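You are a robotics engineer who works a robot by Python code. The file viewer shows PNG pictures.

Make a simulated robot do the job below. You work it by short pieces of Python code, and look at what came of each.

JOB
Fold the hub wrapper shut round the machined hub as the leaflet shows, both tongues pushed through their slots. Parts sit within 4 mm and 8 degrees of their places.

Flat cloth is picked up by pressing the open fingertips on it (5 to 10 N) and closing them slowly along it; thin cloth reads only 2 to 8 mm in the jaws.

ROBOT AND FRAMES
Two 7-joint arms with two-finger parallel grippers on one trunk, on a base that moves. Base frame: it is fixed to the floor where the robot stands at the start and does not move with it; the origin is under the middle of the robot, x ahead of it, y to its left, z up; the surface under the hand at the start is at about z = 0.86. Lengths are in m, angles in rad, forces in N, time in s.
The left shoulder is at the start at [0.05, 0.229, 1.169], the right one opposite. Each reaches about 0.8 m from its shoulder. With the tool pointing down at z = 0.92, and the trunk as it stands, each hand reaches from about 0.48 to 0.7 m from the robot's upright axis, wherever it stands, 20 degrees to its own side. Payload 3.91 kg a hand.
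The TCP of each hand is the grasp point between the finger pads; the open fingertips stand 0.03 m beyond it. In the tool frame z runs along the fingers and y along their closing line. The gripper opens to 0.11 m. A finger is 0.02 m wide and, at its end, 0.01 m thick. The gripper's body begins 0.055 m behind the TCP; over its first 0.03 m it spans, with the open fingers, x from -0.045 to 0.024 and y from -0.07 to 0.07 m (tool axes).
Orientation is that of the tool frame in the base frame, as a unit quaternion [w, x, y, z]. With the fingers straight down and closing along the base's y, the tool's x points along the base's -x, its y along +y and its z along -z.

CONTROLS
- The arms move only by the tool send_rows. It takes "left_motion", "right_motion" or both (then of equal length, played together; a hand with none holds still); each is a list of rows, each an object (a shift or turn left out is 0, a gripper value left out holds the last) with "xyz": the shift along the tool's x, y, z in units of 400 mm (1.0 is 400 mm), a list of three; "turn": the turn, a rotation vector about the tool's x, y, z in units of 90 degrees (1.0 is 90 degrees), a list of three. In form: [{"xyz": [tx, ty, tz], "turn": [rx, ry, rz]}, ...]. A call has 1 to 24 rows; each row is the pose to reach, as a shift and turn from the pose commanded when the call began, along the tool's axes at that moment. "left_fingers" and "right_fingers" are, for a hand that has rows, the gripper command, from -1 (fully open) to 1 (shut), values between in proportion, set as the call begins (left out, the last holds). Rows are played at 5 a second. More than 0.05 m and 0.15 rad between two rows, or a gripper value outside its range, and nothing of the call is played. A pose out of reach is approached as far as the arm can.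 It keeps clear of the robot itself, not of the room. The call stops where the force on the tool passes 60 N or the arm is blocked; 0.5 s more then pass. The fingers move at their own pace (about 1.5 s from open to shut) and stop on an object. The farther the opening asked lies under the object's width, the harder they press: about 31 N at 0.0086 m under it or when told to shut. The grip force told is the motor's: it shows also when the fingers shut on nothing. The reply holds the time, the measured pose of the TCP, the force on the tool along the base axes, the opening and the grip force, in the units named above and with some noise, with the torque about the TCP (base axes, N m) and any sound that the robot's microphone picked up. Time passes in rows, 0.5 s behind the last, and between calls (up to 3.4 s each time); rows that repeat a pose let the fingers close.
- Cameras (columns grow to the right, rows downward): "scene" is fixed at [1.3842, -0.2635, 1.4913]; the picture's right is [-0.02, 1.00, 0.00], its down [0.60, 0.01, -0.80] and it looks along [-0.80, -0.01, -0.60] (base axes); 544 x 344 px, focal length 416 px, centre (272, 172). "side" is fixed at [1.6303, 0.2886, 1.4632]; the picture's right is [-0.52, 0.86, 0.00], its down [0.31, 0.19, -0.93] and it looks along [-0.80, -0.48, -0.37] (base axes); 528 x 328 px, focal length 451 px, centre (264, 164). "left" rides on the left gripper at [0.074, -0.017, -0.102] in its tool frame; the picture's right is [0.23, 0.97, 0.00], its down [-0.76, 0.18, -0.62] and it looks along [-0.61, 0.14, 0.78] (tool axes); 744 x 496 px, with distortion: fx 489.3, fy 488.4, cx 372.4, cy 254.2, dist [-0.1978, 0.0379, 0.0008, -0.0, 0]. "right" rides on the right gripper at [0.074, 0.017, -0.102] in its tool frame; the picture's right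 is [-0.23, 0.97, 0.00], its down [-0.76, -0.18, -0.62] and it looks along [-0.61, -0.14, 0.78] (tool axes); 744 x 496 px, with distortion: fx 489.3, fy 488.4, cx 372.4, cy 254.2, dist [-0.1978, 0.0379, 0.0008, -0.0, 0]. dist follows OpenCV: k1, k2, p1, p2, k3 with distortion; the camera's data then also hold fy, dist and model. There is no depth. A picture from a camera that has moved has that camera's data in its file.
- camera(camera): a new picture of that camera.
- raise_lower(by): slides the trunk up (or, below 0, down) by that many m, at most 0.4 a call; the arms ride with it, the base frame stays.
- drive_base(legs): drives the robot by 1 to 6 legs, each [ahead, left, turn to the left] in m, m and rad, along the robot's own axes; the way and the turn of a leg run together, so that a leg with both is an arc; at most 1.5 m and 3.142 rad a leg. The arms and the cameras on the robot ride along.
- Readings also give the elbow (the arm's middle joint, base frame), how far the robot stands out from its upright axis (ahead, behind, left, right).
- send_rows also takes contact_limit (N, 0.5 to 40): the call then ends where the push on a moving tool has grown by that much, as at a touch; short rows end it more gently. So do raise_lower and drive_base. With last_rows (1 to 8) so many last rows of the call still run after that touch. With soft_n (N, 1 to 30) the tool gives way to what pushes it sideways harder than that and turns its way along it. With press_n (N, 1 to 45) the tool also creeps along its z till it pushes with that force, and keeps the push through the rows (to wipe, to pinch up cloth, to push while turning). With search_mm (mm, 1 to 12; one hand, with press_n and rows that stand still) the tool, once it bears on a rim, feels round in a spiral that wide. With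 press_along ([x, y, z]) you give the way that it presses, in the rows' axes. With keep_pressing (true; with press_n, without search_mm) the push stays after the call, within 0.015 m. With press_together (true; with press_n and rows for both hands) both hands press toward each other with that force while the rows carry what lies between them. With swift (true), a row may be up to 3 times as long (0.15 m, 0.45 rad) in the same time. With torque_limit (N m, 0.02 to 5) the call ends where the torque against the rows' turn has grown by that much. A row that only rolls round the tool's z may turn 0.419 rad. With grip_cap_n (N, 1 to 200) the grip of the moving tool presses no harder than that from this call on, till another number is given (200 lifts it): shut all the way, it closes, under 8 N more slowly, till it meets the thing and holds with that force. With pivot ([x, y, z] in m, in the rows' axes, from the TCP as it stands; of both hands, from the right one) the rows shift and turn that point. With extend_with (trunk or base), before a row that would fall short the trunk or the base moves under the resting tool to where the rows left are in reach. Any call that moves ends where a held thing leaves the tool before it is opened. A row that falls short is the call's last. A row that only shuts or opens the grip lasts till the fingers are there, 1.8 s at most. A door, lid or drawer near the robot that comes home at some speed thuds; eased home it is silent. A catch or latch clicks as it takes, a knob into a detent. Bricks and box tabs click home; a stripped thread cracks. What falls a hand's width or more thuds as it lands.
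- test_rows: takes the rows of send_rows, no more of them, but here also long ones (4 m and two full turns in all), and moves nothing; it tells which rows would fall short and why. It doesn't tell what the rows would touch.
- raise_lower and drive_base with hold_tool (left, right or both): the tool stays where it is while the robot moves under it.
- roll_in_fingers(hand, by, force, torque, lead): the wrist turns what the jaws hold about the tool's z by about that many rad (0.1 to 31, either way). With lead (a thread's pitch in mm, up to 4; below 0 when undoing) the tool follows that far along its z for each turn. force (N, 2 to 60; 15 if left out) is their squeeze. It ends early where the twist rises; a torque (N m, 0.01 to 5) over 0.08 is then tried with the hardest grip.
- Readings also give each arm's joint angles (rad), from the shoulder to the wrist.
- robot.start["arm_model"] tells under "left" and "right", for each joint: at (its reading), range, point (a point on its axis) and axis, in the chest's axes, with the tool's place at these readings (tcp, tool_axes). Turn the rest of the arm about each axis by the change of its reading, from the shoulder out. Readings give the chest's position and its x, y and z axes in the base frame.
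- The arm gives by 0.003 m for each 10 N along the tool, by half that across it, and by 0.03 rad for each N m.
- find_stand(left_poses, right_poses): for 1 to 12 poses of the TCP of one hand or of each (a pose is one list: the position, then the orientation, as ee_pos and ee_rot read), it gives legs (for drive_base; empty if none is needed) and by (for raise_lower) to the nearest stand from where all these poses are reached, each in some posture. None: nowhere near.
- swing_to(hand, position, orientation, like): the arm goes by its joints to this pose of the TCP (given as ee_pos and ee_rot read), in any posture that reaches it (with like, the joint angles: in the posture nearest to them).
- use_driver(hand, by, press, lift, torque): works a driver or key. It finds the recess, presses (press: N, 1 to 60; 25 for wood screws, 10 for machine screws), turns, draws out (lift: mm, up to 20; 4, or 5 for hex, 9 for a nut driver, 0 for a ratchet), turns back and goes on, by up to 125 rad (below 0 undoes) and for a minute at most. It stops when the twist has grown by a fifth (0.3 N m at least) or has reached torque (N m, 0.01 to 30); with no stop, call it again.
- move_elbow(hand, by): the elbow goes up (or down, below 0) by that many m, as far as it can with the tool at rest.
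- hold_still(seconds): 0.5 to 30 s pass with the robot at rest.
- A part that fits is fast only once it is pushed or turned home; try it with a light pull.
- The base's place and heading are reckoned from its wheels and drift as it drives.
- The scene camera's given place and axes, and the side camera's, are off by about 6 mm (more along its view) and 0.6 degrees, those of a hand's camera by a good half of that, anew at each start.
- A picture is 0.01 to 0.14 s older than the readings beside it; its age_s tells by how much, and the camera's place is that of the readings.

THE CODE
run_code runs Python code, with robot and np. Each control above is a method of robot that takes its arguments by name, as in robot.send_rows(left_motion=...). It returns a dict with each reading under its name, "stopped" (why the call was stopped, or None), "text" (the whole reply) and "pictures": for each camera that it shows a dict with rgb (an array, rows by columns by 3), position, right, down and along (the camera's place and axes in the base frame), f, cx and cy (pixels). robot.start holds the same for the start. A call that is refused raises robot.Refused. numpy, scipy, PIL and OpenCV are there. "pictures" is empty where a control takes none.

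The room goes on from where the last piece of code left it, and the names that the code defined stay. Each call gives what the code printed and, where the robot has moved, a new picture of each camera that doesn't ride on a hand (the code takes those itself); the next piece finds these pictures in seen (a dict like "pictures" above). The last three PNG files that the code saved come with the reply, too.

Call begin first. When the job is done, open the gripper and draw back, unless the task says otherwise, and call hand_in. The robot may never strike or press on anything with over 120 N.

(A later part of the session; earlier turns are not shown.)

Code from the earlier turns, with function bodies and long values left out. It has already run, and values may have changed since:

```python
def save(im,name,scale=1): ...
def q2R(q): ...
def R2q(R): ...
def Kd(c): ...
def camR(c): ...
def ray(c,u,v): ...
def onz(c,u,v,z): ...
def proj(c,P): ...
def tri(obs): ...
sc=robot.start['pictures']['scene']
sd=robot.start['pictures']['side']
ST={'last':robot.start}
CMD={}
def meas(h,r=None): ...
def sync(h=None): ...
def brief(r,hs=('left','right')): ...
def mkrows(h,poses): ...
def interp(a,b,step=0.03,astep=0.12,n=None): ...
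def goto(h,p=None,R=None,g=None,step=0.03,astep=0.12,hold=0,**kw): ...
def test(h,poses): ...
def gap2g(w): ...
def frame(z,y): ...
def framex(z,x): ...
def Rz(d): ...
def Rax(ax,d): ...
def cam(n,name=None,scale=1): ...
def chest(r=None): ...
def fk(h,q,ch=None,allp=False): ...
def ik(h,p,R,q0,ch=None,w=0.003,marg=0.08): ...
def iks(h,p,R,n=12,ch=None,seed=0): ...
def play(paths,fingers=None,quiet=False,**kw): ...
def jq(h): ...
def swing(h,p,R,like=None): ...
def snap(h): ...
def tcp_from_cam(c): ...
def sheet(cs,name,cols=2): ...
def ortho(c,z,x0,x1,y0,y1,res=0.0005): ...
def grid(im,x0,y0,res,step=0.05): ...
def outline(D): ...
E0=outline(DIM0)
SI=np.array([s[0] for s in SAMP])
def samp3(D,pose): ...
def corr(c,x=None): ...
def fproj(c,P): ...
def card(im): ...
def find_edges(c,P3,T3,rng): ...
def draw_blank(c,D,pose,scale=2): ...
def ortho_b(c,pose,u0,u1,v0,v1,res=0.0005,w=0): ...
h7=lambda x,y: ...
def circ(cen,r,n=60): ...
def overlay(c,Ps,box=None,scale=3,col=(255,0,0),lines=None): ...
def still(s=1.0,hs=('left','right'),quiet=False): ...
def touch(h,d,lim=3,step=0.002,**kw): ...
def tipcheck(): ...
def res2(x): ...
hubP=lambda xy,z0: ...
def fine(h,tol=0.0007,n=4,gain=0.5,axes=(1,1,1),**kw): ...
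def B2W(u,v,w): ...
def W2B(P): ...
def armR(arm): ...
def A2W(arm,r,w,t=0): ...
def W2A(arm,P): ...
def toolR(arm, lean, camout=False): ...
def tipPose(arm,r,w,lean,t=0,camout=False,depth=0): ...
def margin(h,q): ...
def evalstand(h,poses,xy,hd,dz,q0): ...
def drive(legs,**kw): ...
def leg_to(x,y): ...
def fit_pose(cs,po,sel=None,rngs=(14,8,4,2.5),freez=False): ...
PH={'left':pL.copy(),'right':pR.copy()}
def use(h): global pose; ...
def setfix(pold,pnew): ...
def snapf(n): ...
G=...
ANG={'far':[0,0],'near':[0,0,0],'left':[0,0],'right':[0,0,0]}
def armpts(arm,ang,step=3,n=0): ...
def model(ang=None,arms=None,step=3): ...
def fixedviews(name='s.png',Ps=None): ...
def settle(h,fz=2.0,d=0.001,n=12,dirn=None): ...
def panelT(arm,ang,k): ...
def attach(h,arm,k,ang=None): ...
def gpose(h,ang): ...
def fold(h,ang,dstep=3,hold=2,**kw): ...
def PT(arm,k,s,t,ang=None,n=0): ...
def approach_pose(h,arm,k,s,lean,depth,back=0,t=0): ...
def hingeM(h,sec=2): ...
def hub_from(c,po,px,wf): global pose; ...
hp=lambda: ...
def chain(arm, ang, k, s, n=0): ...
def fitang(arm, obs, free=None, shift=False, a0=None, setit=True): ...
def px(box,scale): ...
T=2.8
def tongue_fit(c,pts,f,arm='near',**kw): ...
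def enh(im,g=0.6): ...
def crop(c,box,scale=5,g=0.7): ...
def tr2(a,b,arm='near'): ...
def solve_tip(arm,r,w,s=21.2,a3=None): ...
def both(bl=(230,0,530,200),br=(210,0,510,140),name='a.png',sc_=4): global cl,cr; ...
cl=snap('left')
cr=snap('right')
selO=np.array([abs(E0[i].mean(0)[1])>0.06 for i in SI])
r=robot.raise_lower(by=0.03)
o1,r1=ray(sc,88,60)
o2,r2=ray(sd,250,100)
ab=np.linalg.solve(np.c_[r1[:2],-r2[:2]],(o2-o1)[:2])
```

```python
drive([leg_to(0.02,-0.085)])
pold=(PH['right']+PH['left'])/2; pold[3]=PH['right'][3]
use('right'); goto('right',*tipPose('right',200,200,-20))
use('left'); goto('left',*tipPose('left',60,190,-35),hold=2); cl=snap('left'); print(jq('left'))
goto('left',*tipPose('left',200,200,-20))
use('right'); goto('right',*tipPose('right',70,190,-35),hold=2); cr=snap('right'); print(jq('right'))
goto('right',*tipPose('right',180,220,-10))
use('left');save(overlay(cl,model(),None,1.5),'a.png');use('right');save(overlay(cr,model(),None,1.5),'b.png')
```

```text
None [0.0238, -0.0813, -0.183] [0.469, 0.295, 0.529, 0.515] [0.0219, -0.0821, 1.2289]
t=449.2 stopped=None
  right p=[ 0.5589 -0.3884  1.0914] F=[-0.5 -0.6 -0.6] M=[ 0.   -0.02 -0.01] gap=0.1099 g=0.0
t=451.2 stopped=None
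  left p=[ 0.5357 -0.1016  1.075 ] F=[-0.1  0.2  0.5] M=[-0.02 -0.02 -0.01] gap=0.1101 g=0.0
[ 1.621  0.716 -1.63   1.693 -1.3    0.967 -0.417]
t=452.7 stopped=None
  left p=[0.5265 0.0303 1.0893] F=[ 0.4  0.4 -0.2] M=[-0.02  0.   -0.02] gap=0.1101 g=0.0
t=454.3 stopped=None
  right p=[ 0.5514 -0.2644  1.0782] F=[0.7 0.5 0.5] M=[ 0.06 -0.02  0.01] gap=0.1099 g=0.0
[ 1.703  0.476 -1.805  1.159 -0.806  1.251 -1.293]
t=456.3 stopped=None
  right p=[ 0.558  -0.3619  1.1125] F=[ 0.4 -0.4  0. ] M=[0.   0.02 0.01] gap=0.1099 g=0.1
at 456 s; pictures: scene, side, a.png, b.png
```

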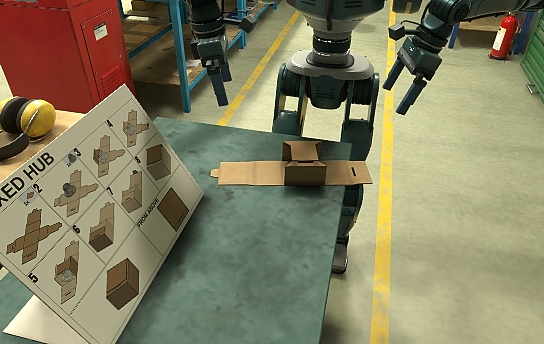

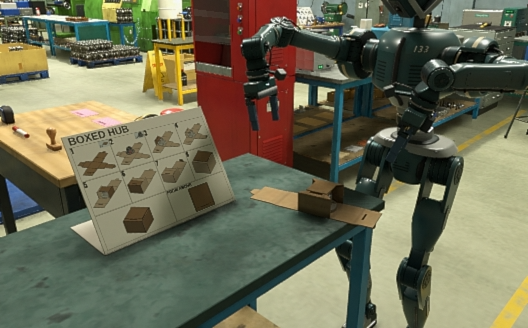

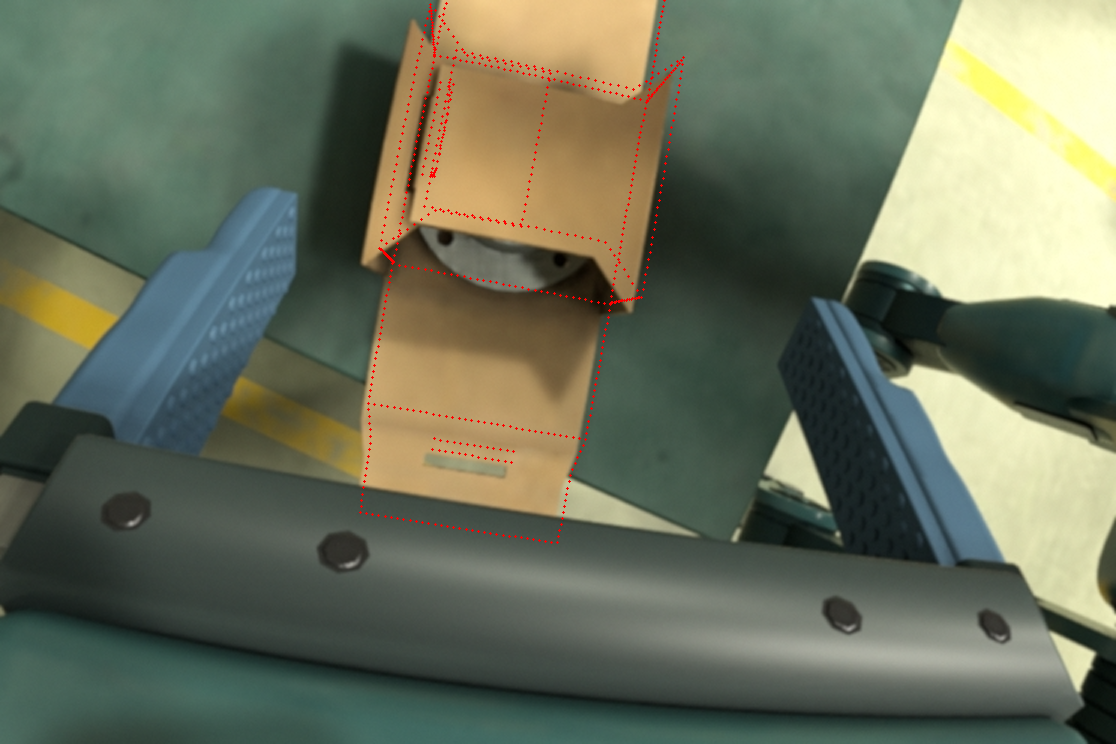

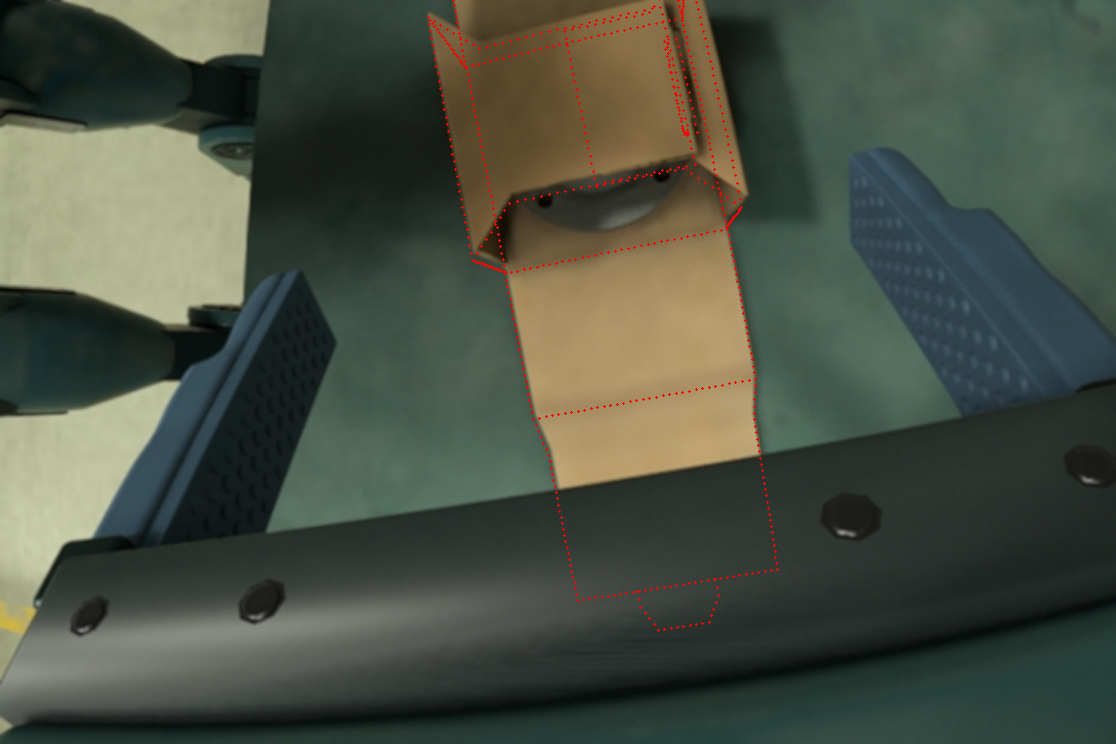

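```python
drive([leg_to(0.058,-0.088)])
PH['left']=PH['right']-np.array([0,0,0.0015,0])
selL=np.array([E0[i].mean(0)[1]>0.06 for i in SI]); selR=np.array([E0[i].mean(0)[1]<-0.06 for i in SI])
use('left'); goto('left',*tipPose('left',125,130,-50),hold=2); cl=snap('left')
PH['left']=fit_pose([cl],PH['left']+[0.002,0.002,0,0],sel=selL,rngs=(12,7,4,2.5)); use('left')
save(overlay(cl,np.vstack([model(),hp(),circ(B2W(0,0,11),0.0465)]),None,2),'a.png')
goto('left',*tipPose('left',200,160,-20))
use('right'); goto('right',*tipPose('right',130,150,-22),hold=2); cr=snap('right')
PH['right']=fit_pose([cr],PH['right'],sel=selR,rngs=(12,7,4,2.5)); use('right')
save(overlay(cr,np.vstack([model(),hp(),circ(B2W(0,0,11),0.0465)]),None,2),'b.png')
```

```text
None [0.0593, -0.0858, -0.182] [0.652, 0.295, 0.537, 0.424] [0.0578, -0.0892, 1.2309]
t=458.9 stopped=None
  left p=[ 0.534  -0.0274  1.012 ] F=[-0.5  0.2 -0.2] M=[0.   0.   0.02] gap=0.1101 g=0.2
fit [ 0.5459 -0.1705  0.862   4.2608] med 0.38 [49]
t=460.4 stopped=None
  left p=[0.5284 0.0391 1.0494] F=[0.2 0.3 0.3] M=[0. 0. 0.] gap=0.1101 g=0.1
t=462.2 stopped=None
  right p=[ 0.5561 -0.3155  1.0409] F=[-0.4  0.5 -0.1] M=[-0.04  0.    0.04] gap=0.1099 g=0.0
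fit [ 0.5451 -0.1715  0.8635  4.2983] med 0.27 [89]
at 462 s; pictures: scene, side, a.png, b.png
```

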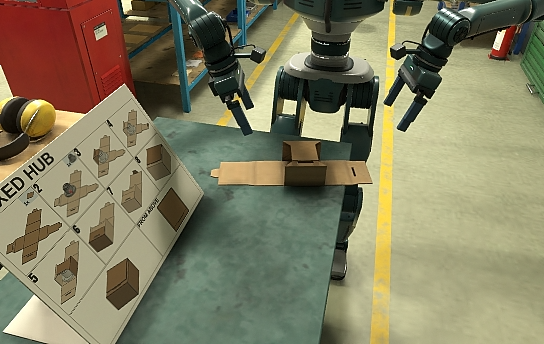

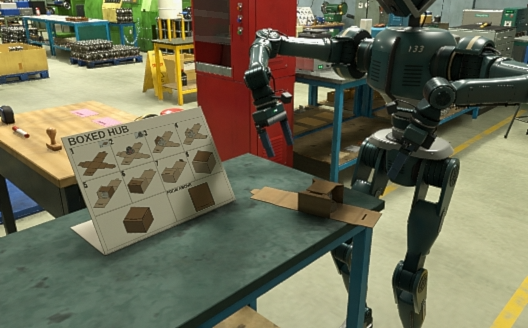

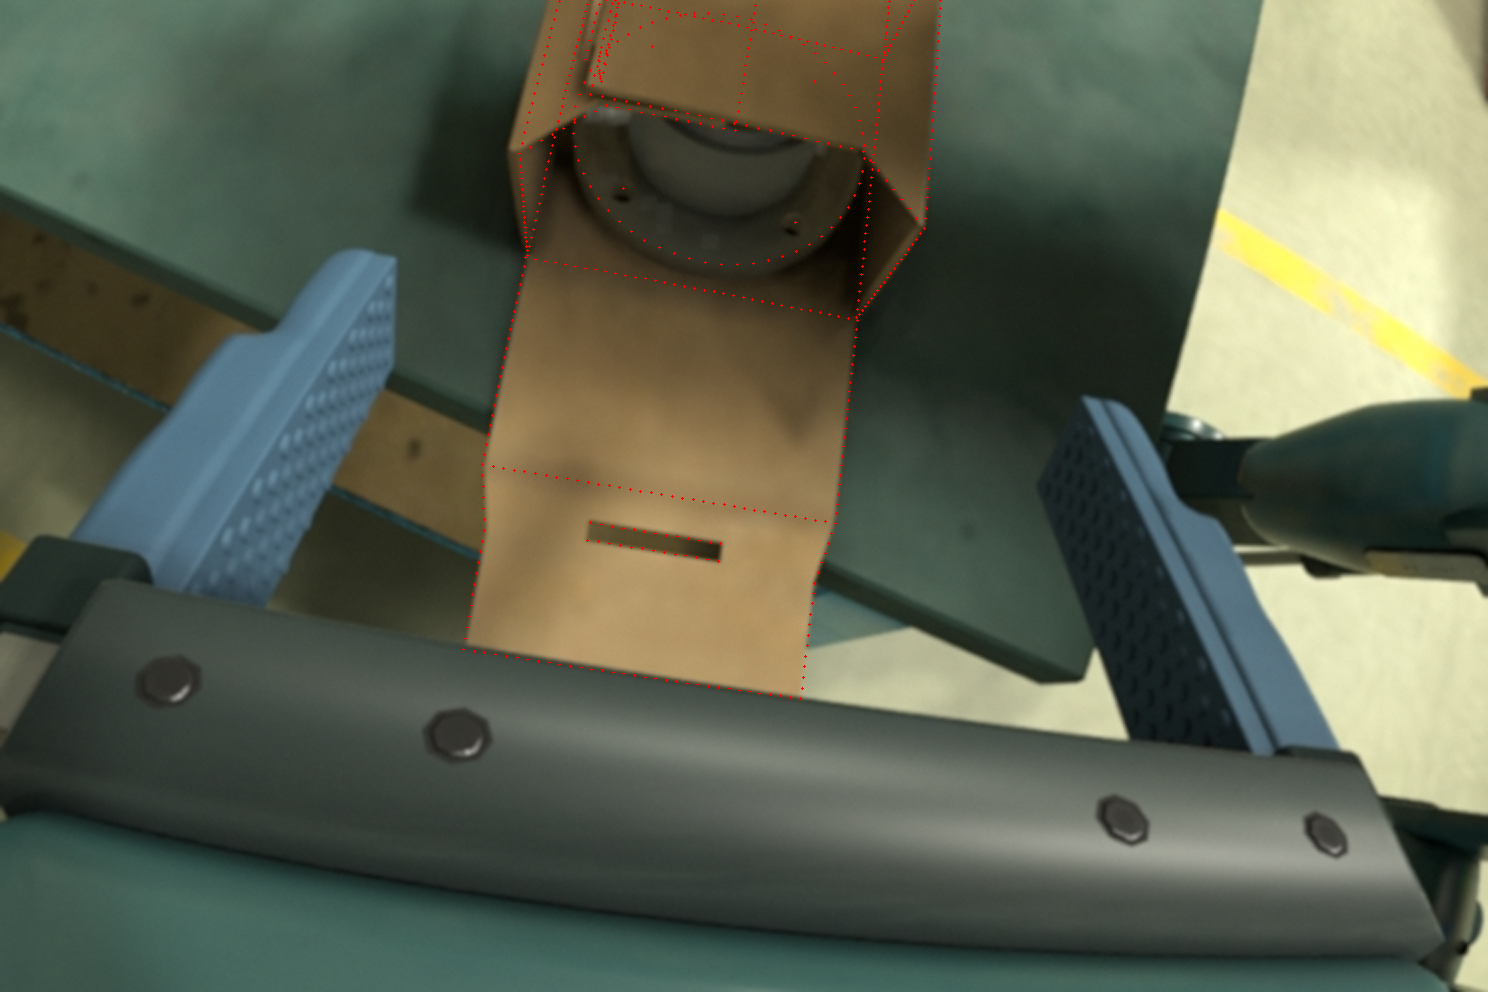

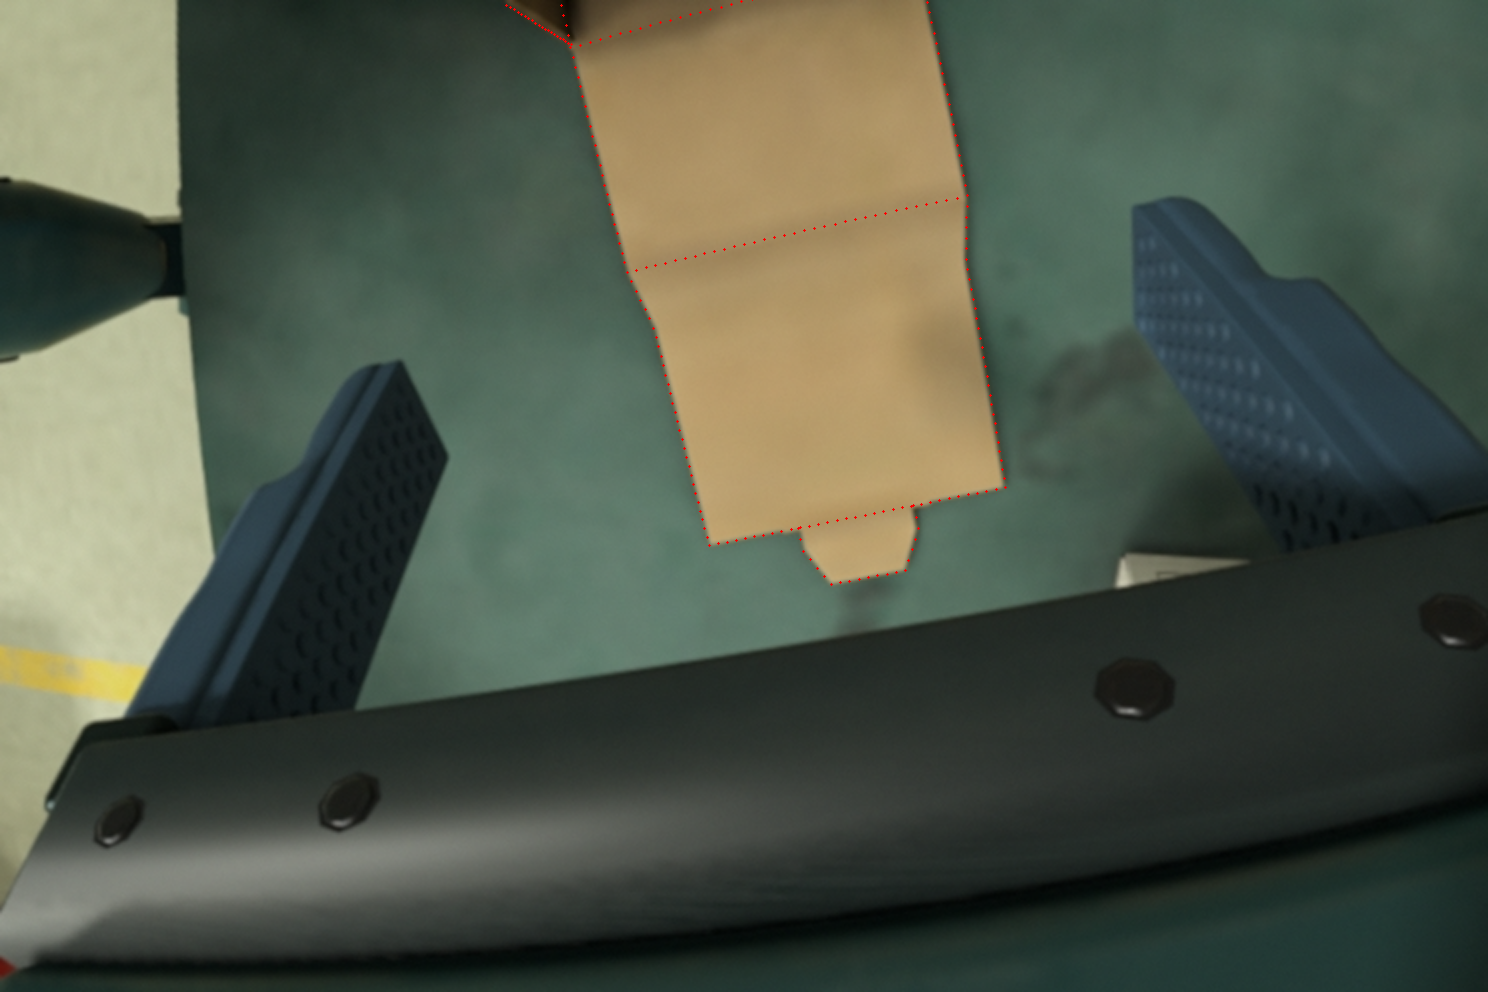

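```python
use('right'); goto('right',*tipPose('right',85,95,-40),hold=2); cr=snap('right'); pr_=fit_pose([cr],PH['right'],sel=selR,rngs=(5,3))
goto('right',*tipPose('right',170,170,-10))
use('left'); goto('left',*tipPose('left',90,90,-45),hold=2); cl=snap('left'); pl_=fit_pose([cl],PH['left'],sel=selL,rngs=(5,3))
def ov_enh(c,Ps,box,sc_=4,g=0.5):
    c2=dict(c); c2['rgb']=enh(c['rgb'],g); return overlay(c2,Ps,box,sc_)
hubm=lambda: np.vstack([circ(p,0.0035,12) for p in hp()]+[circ(B2W(0,0,11),0.0465,90),circ(B2W(0,0,1),0.0465,90),circ(B2W(0,0,11),0.0285,60),model(arms=['left','right'])])
use('left'); a=ov_enh(cl,hubm(),(210,0,530,170)); use('right'); b=ov_enh(cr,hubm(),(210,0,530,170)); save(np.vstack([a,b]),'a.png')
```

```text
t=463.3 stopped=None
  right p=[ 0.5526 -0.275   0.9817] F=[0.4 0.1 0.1] M=[ 0.02  0.02 -0.01] gap=0.1099 g=0.1
fit [ 0.5457 -0.1722  0.8635  4.2449] med 0.11 [36]
t=465.3 stopped=None
  right p=[ 0.5559 -0.3478  1.0624] F=[-0.9  0.1  0.5] M=[ 0.01  0.01 -0.03] gap=0.1099 g=0.1
t=467.0 stopped=None
  left p=[ 0.5387 -0.0591  0.9737] F=[0.2 0.  0.5] M=[ 0.03  0.02 -0.03] gap=0.1101 g=0.1
fit [ 0.5469 -0.1716  0.862   4.2277] med 0.42 [55]
at 467 s; pictures: scene, side, a.png
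```

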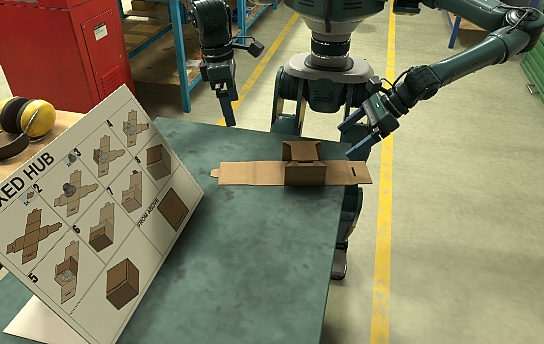

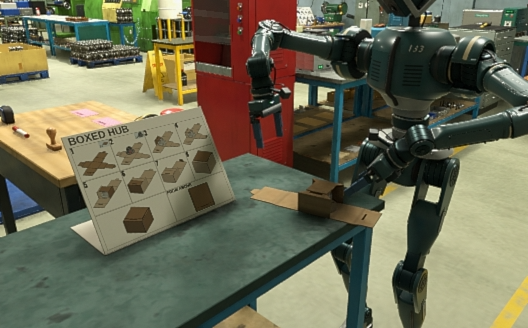

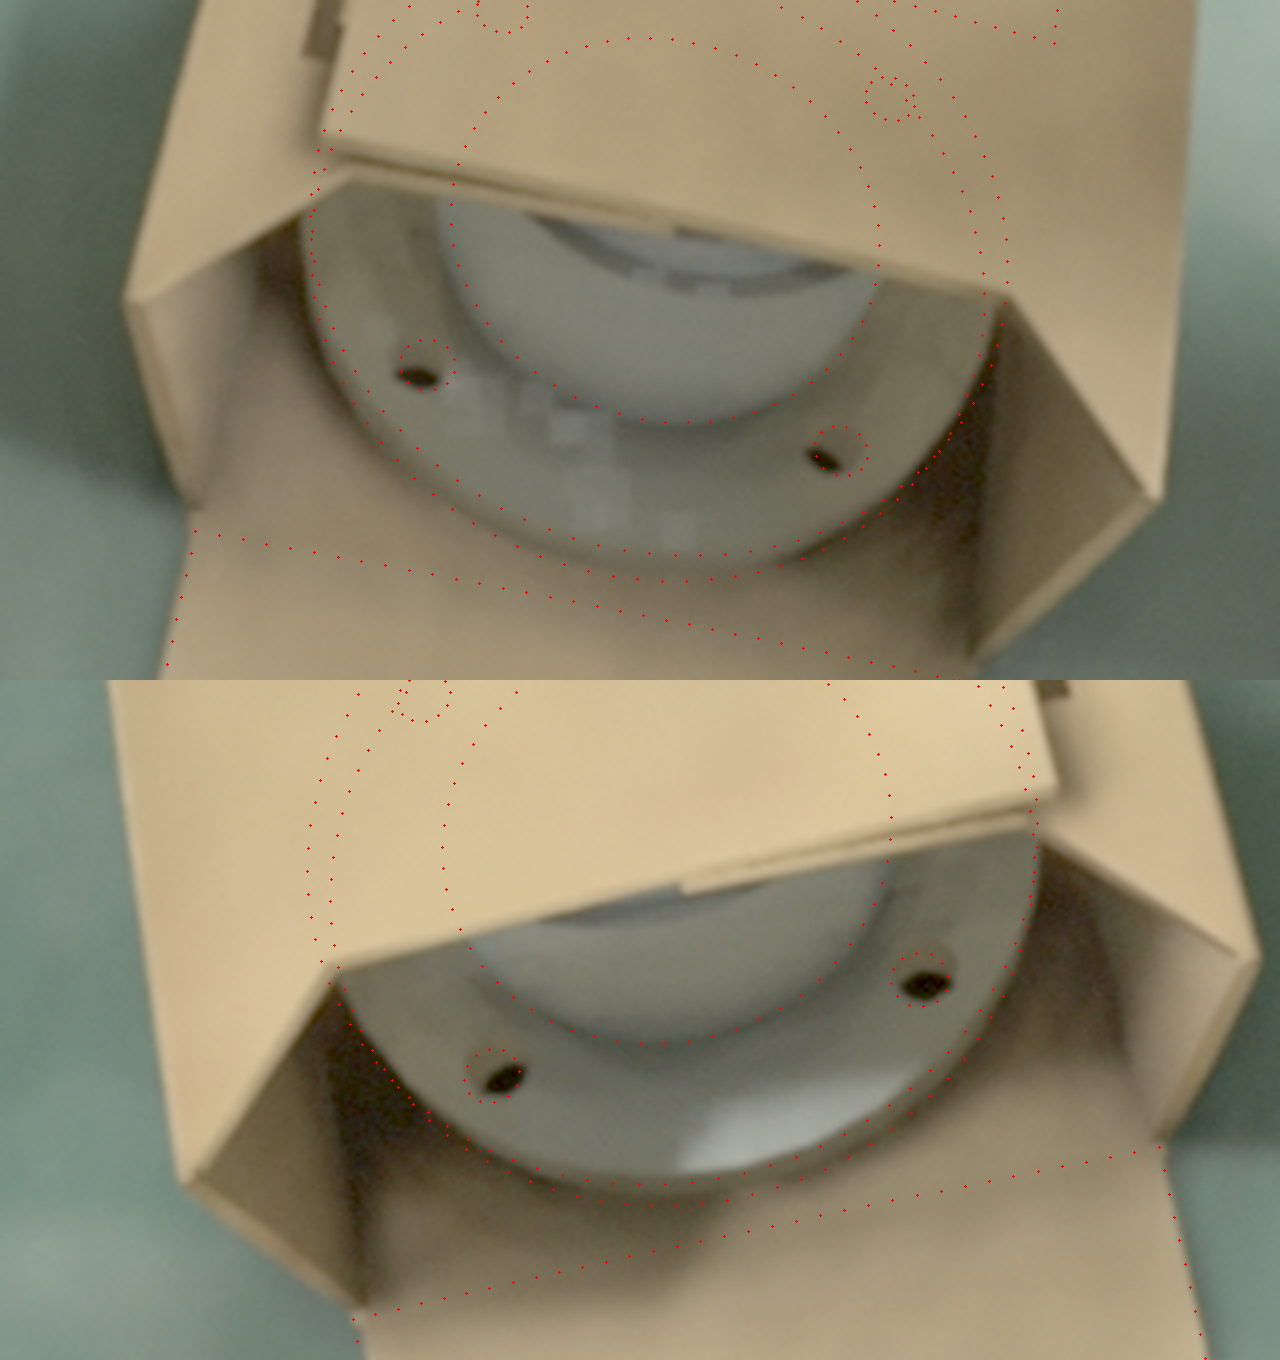

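```python
PH['left']=(PH['left']+pl_)/2; use('left')
test('left',[tipPose('left',200,60,-70),tipPose('left',190,0,-98),tipPose('left',145,0,-98)])
goto('left',*tipPose('left',200,70,-70))
goto('left',*tipPose('left',185,0,-98),step=0.015,hold=2); print(jq('left'),ST['last']['left_elbow'])
c=snap('left'); save(overlay(c,model(arms=['left']),None,2),'a.png')
```

```text
every row is in reach
t=468.4 stopped=None
  left p=[0.5291 0.0571 0.9418] F=[-0.4 -0.1  1.2] M=[ 0.    0.02 -0.01] gap=0.1101 g=0.1
t=470.2 stopped=None
  left p=[0.5303 0.0427 0.8568] F=[-0.6 -0.1  0.4] M=[-0.01 -0.01 -0.02] gap=0.1101 g=0.0
[ 0.452  0.74  -1.035  0.979 -0.112  1.318 -2.323] [0.2987, 0.2968, 1.0222]
at 470 s; pictures: scene, side, a.png
```

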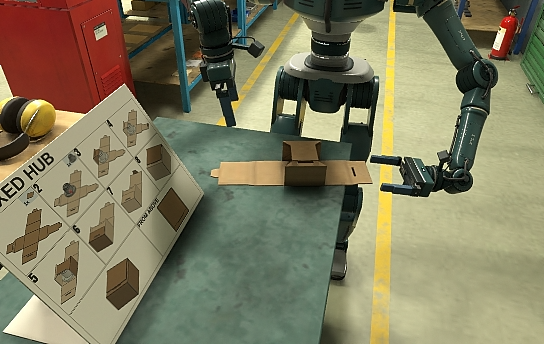

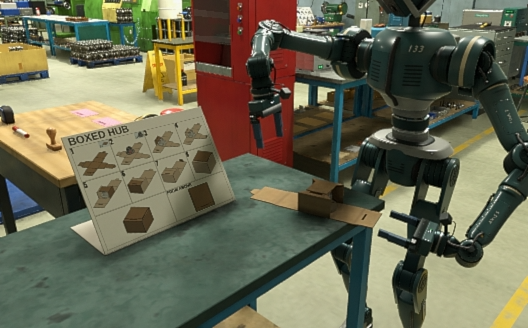

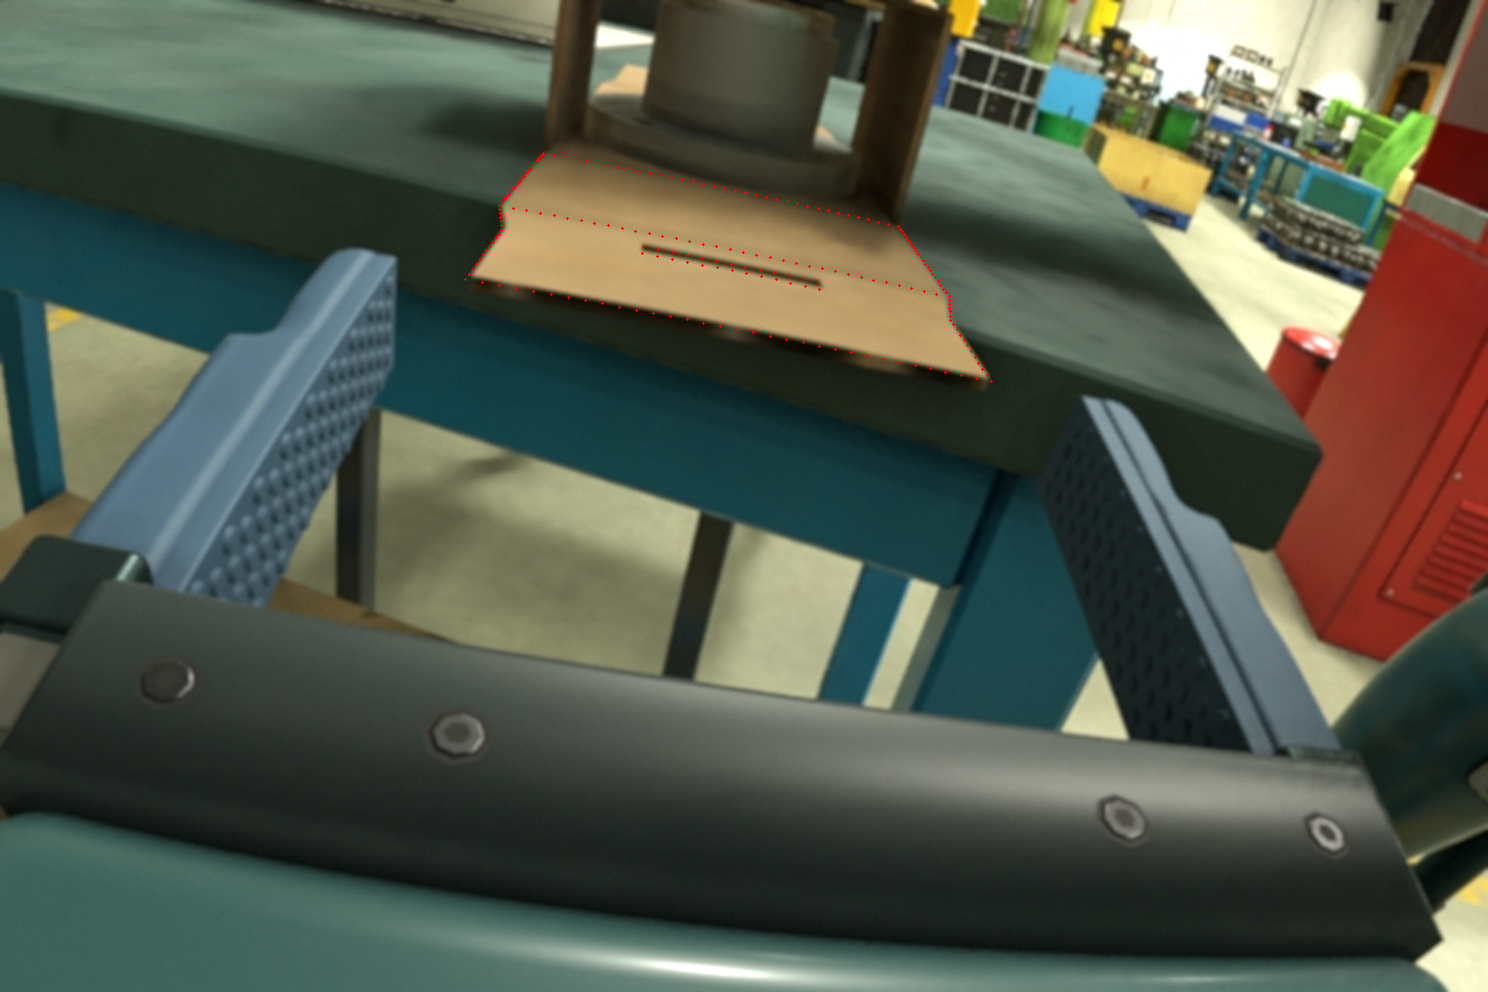

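```python
goto('left',*tipPose('left',147,1,-98),step=0.008,hold=2); fine('left')
goto('left',g=gap2g(0.08),hold=8,grip_cap_n=14)
attach('left','left',1)
c=snap('left'); save(overlay(c,model(arms=['left']),None,1.5),'a.png')
p_start=PH['left'].copy()
for stage in range(3):
    path=[]
    for i in range(6):
        PH['left']=PH['left']+[0,0,0,-12/18]; path.append(gpose('left',[0.3,0.3]))
    r=play({'left':path+[path[-1]]})
    if r.get('bad') or np.linalg.norm(r['left_force'])>8: break
use('left'); c=snap('left'); save(overlay(c,np.vstack([model(arms=['left']),circ(B2W(0,0,11),0.0465)]),None,1.5),'b.png')
```

```text
t=471.6 stopped=None
  left p=[0.5323 0.0037 0.8574] F=[ 0.4  0.3 -0.2] M=[ 0.02 -0.01  0.01] gap=0.1101 g=0.1
  fine left [0.5332 0.0056 0.8579] err mm [-0.2  0.4  0.1] ang [-0.03 -0.06 -0.1 ]
t=475.1 stopped=None
  left p=[0.5332 0.0055 0.858 ] F=[ 0.3 -0.1 -0.1] M=[0.   0.01 0.03] gap=0.0941 g=11.7
  attach: tip in panel frame (mm) [30.3  0.2  0.2]
t=476.6 stopped=None
  left p=[0.5459 0.007  0.8587] F=[-0.5  1.3  0.1] M=[ 0.02  0.05 -0.02] gap=0.0941 g=11.9
t=478.1 stopped=None
  left p=[0.5581 0.006  0.8585] F=[-0.4  0.2 -0.2] M=[-0.05 -0.04  0.29] gap=0.0941 g=12.6
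t=479.8 stopped=None
  left p=[0.5692 0.0051 0.8584] F=[0.5 0.1 0.1] M=[0.   0.   0.17] gap=0.0941 g=11.9
at 480 s; pictures: scene, side, a.png, b.png
```

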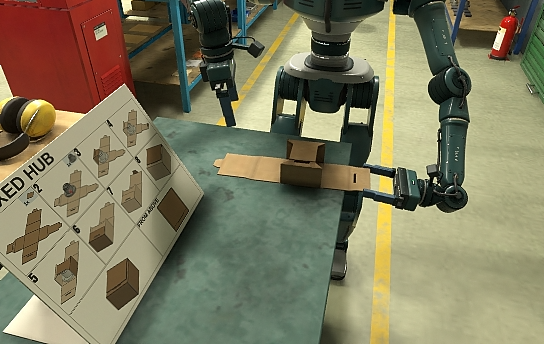

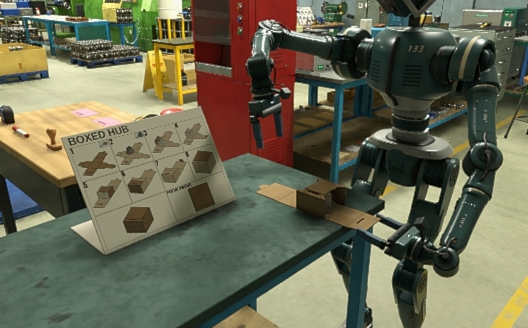

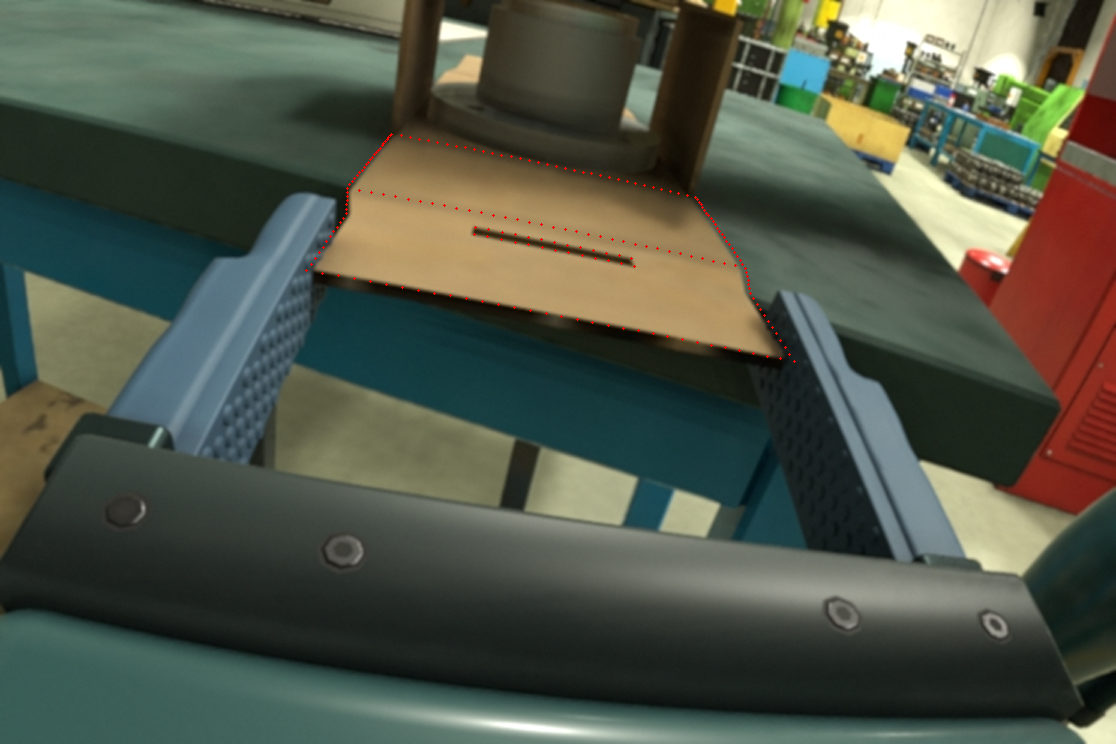

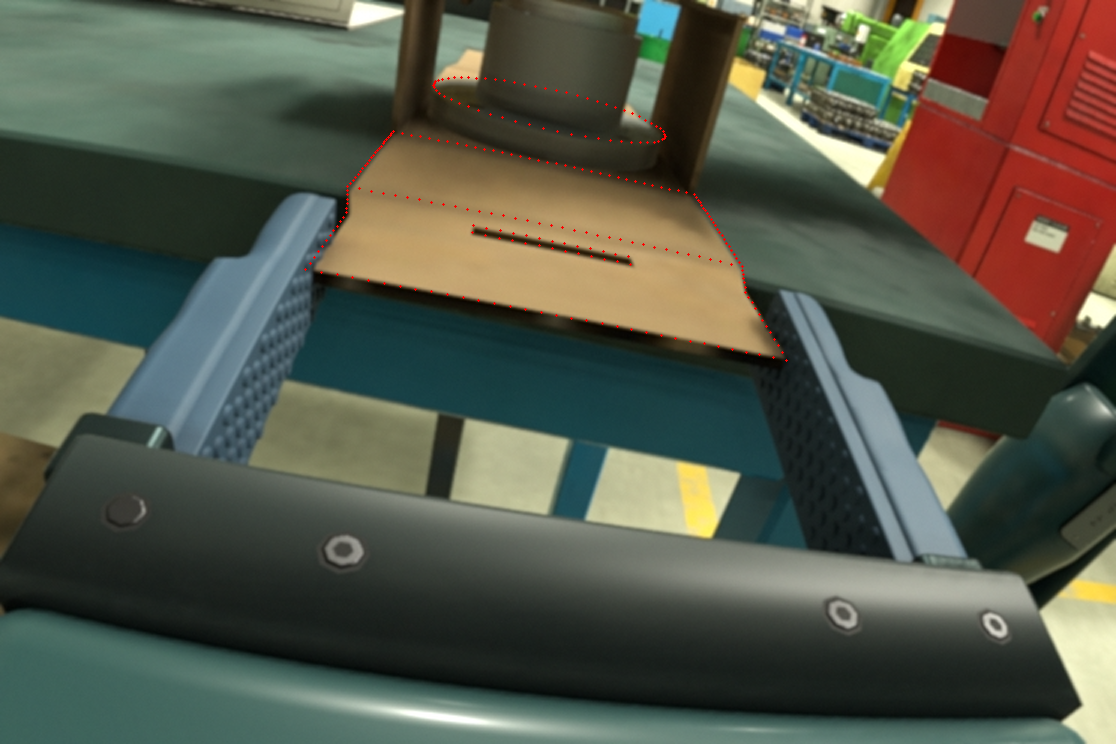

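```python
def chain(arm,ang,k,s,n=0):
    # hinge lines at mid-card; n=0 inner face, -T outer face
    g=G[arm]; p=np.array([g['h'],1.0-T/2]); a=0
    for i in range(k+1):
        a+=np.radians(ang[i]); d=np.array([np.cos(a),np.sin(a)]); p=p+d*(g['L'][i] if i<k else s)
    return p+(n+T/2)*np.array([-d[1],d[0]])
G['left'].update(h=52,L=[65.3,52.4],slot=(11.3,16.4,19.1)); G['right'].update(h=52,L=[68.6,90.6,21.2])
ANG['left']=[0.3,0.3]; attach('left','left',1)
for a in ([2,25],[3,60],[3,95],[3,112],[2,122]):
    r=fold('left',a,dstep=3,hold=2)
    if r.get('bad') or np.linalg.norm(r['left_force'])>7: break
still(2,['left'])
c=snap('left'); save(overlay(c,model(),None,1.5),'b.png'); print(jq('left'))
```

```text
attach: tip in panel frame (mm) [30.6  1.1 -0.4]
t=482.0 stopped=None
  left p=[ 0.5704 -0.0003  0.8892] F=[-0.5  1.4  0.3] M=[-0.11  0.02  0.  ] gap=0.0941 g=11.9
t=484.9 stopped=None
  left p=[ 0.5666 -0.0229  0.9186] F=[2.1 2.3 1.2] M=[-0.02 -0.01  0.1 ] gap=0.0941 g=11.8
t=487.8 stopped=None
  left p=[ 0.5618 -0.0601  0.9256] F=[-0.6  1.7  1.8] M=[0.   0.14 0.21] gap=0.0941 g=11.1
t=489.5 stopped=None
  left p=[ 0.5583 -0.0767  0.9233] F=[1.6 0.3 5.7] M=[0.05 0.35 0.01] gap=0.0941 g=11.6
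t=490.8 stopped=None
  left p=[ 0.5578 -0.0852  0.9199] F=[-0.4 -0.9  8. ] M=[0.04 0.14 0.3 ] gap=0.0941 g=11.3
  !! left off by 0.0054 m 0.004 rad [0.0009 0.0003 0.0053]
t=492.8 stopped=None
  left p=[ 0.5578 -0.0852  0.9199] F=[-0.4 -0.9  6.3] M=[0.06 0.11 0.23] gap=0.0941 g=11.9
[ 1.606  0.084 -2.136  1.262 -1.524  1.47  -0.361]
at 493 s; pictures: scene, side, b.png
```

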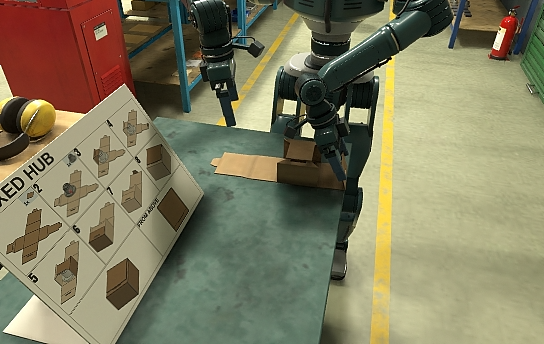

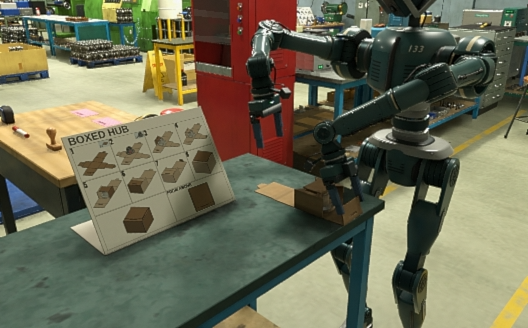

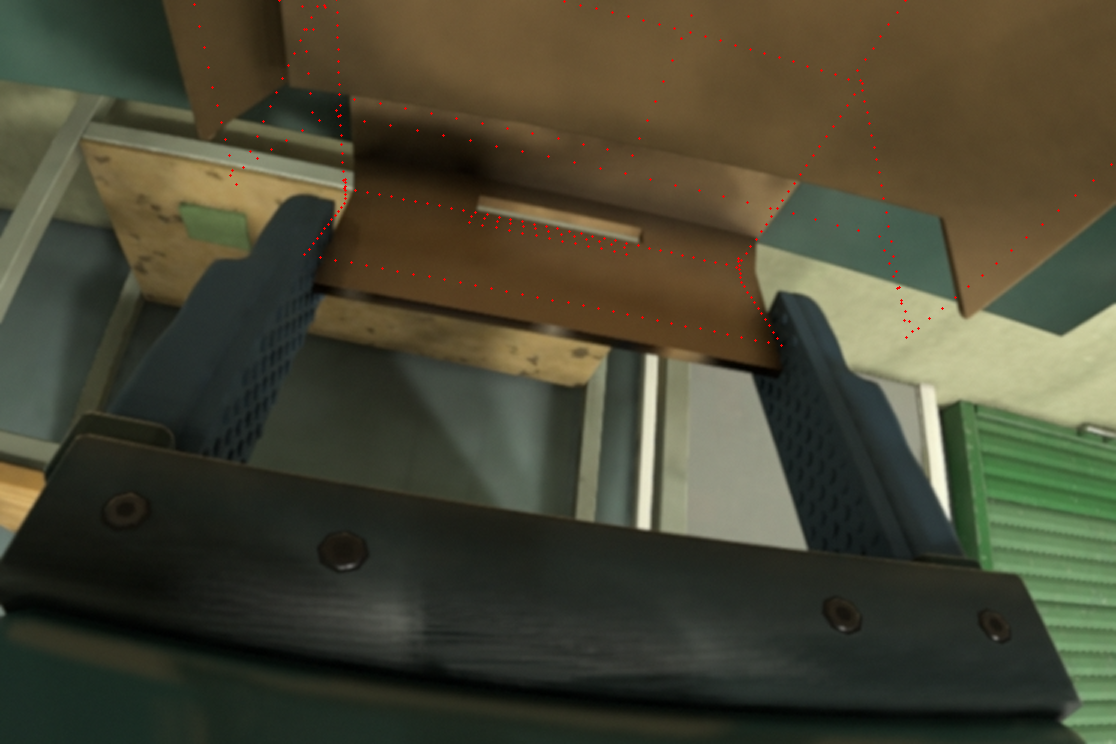

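```python
goto('left',CMD['left'][0]+[0,0,0.007],step=0.003,hold=2)
goto('left',g=-1,hold=5)
use('left'); goto('left',*tipPose('left',115,85,5),step=0.015)
goto('left',*tipPose('left',105,130,-45),hold=2); cl=snap('left')
ANG['left']=[0,80]
save(overlay(cl,model(),None,2),'b.png')
```

```text
t=493.9 stopped=None
  left p=[ 0.5574 -0.0857  0.9229] F=[ 1.6 -1.9  0.7] M=[-0.15  0.07  0.26] gap=0.0941 g=12.3
t=495.7 stopped=None
  left p=[ 0.5572 -0.0854  0.9221] F=[ 0.2 -0.5  0. ] M=[0.01 0.   0.  ] gap=0.1102 g=0.1
t=497.2 stopped=None
  left p=[ 0.5621 -0.0606  0.9767] F=[ 0.2 -0.4 -0.3] M=[ 0.04  0.   -0.02] gap=0.1102 g=0.1
t=499.2 stopped=None
  left p=[ 0.5641 -0.0465  1.0118] F=[0.2 0.  0.6] M=[ 0.02 -0.02  0.  ] gap=0.1102 g=0.0
at 499 s; pictures: scene, side, b.png
```

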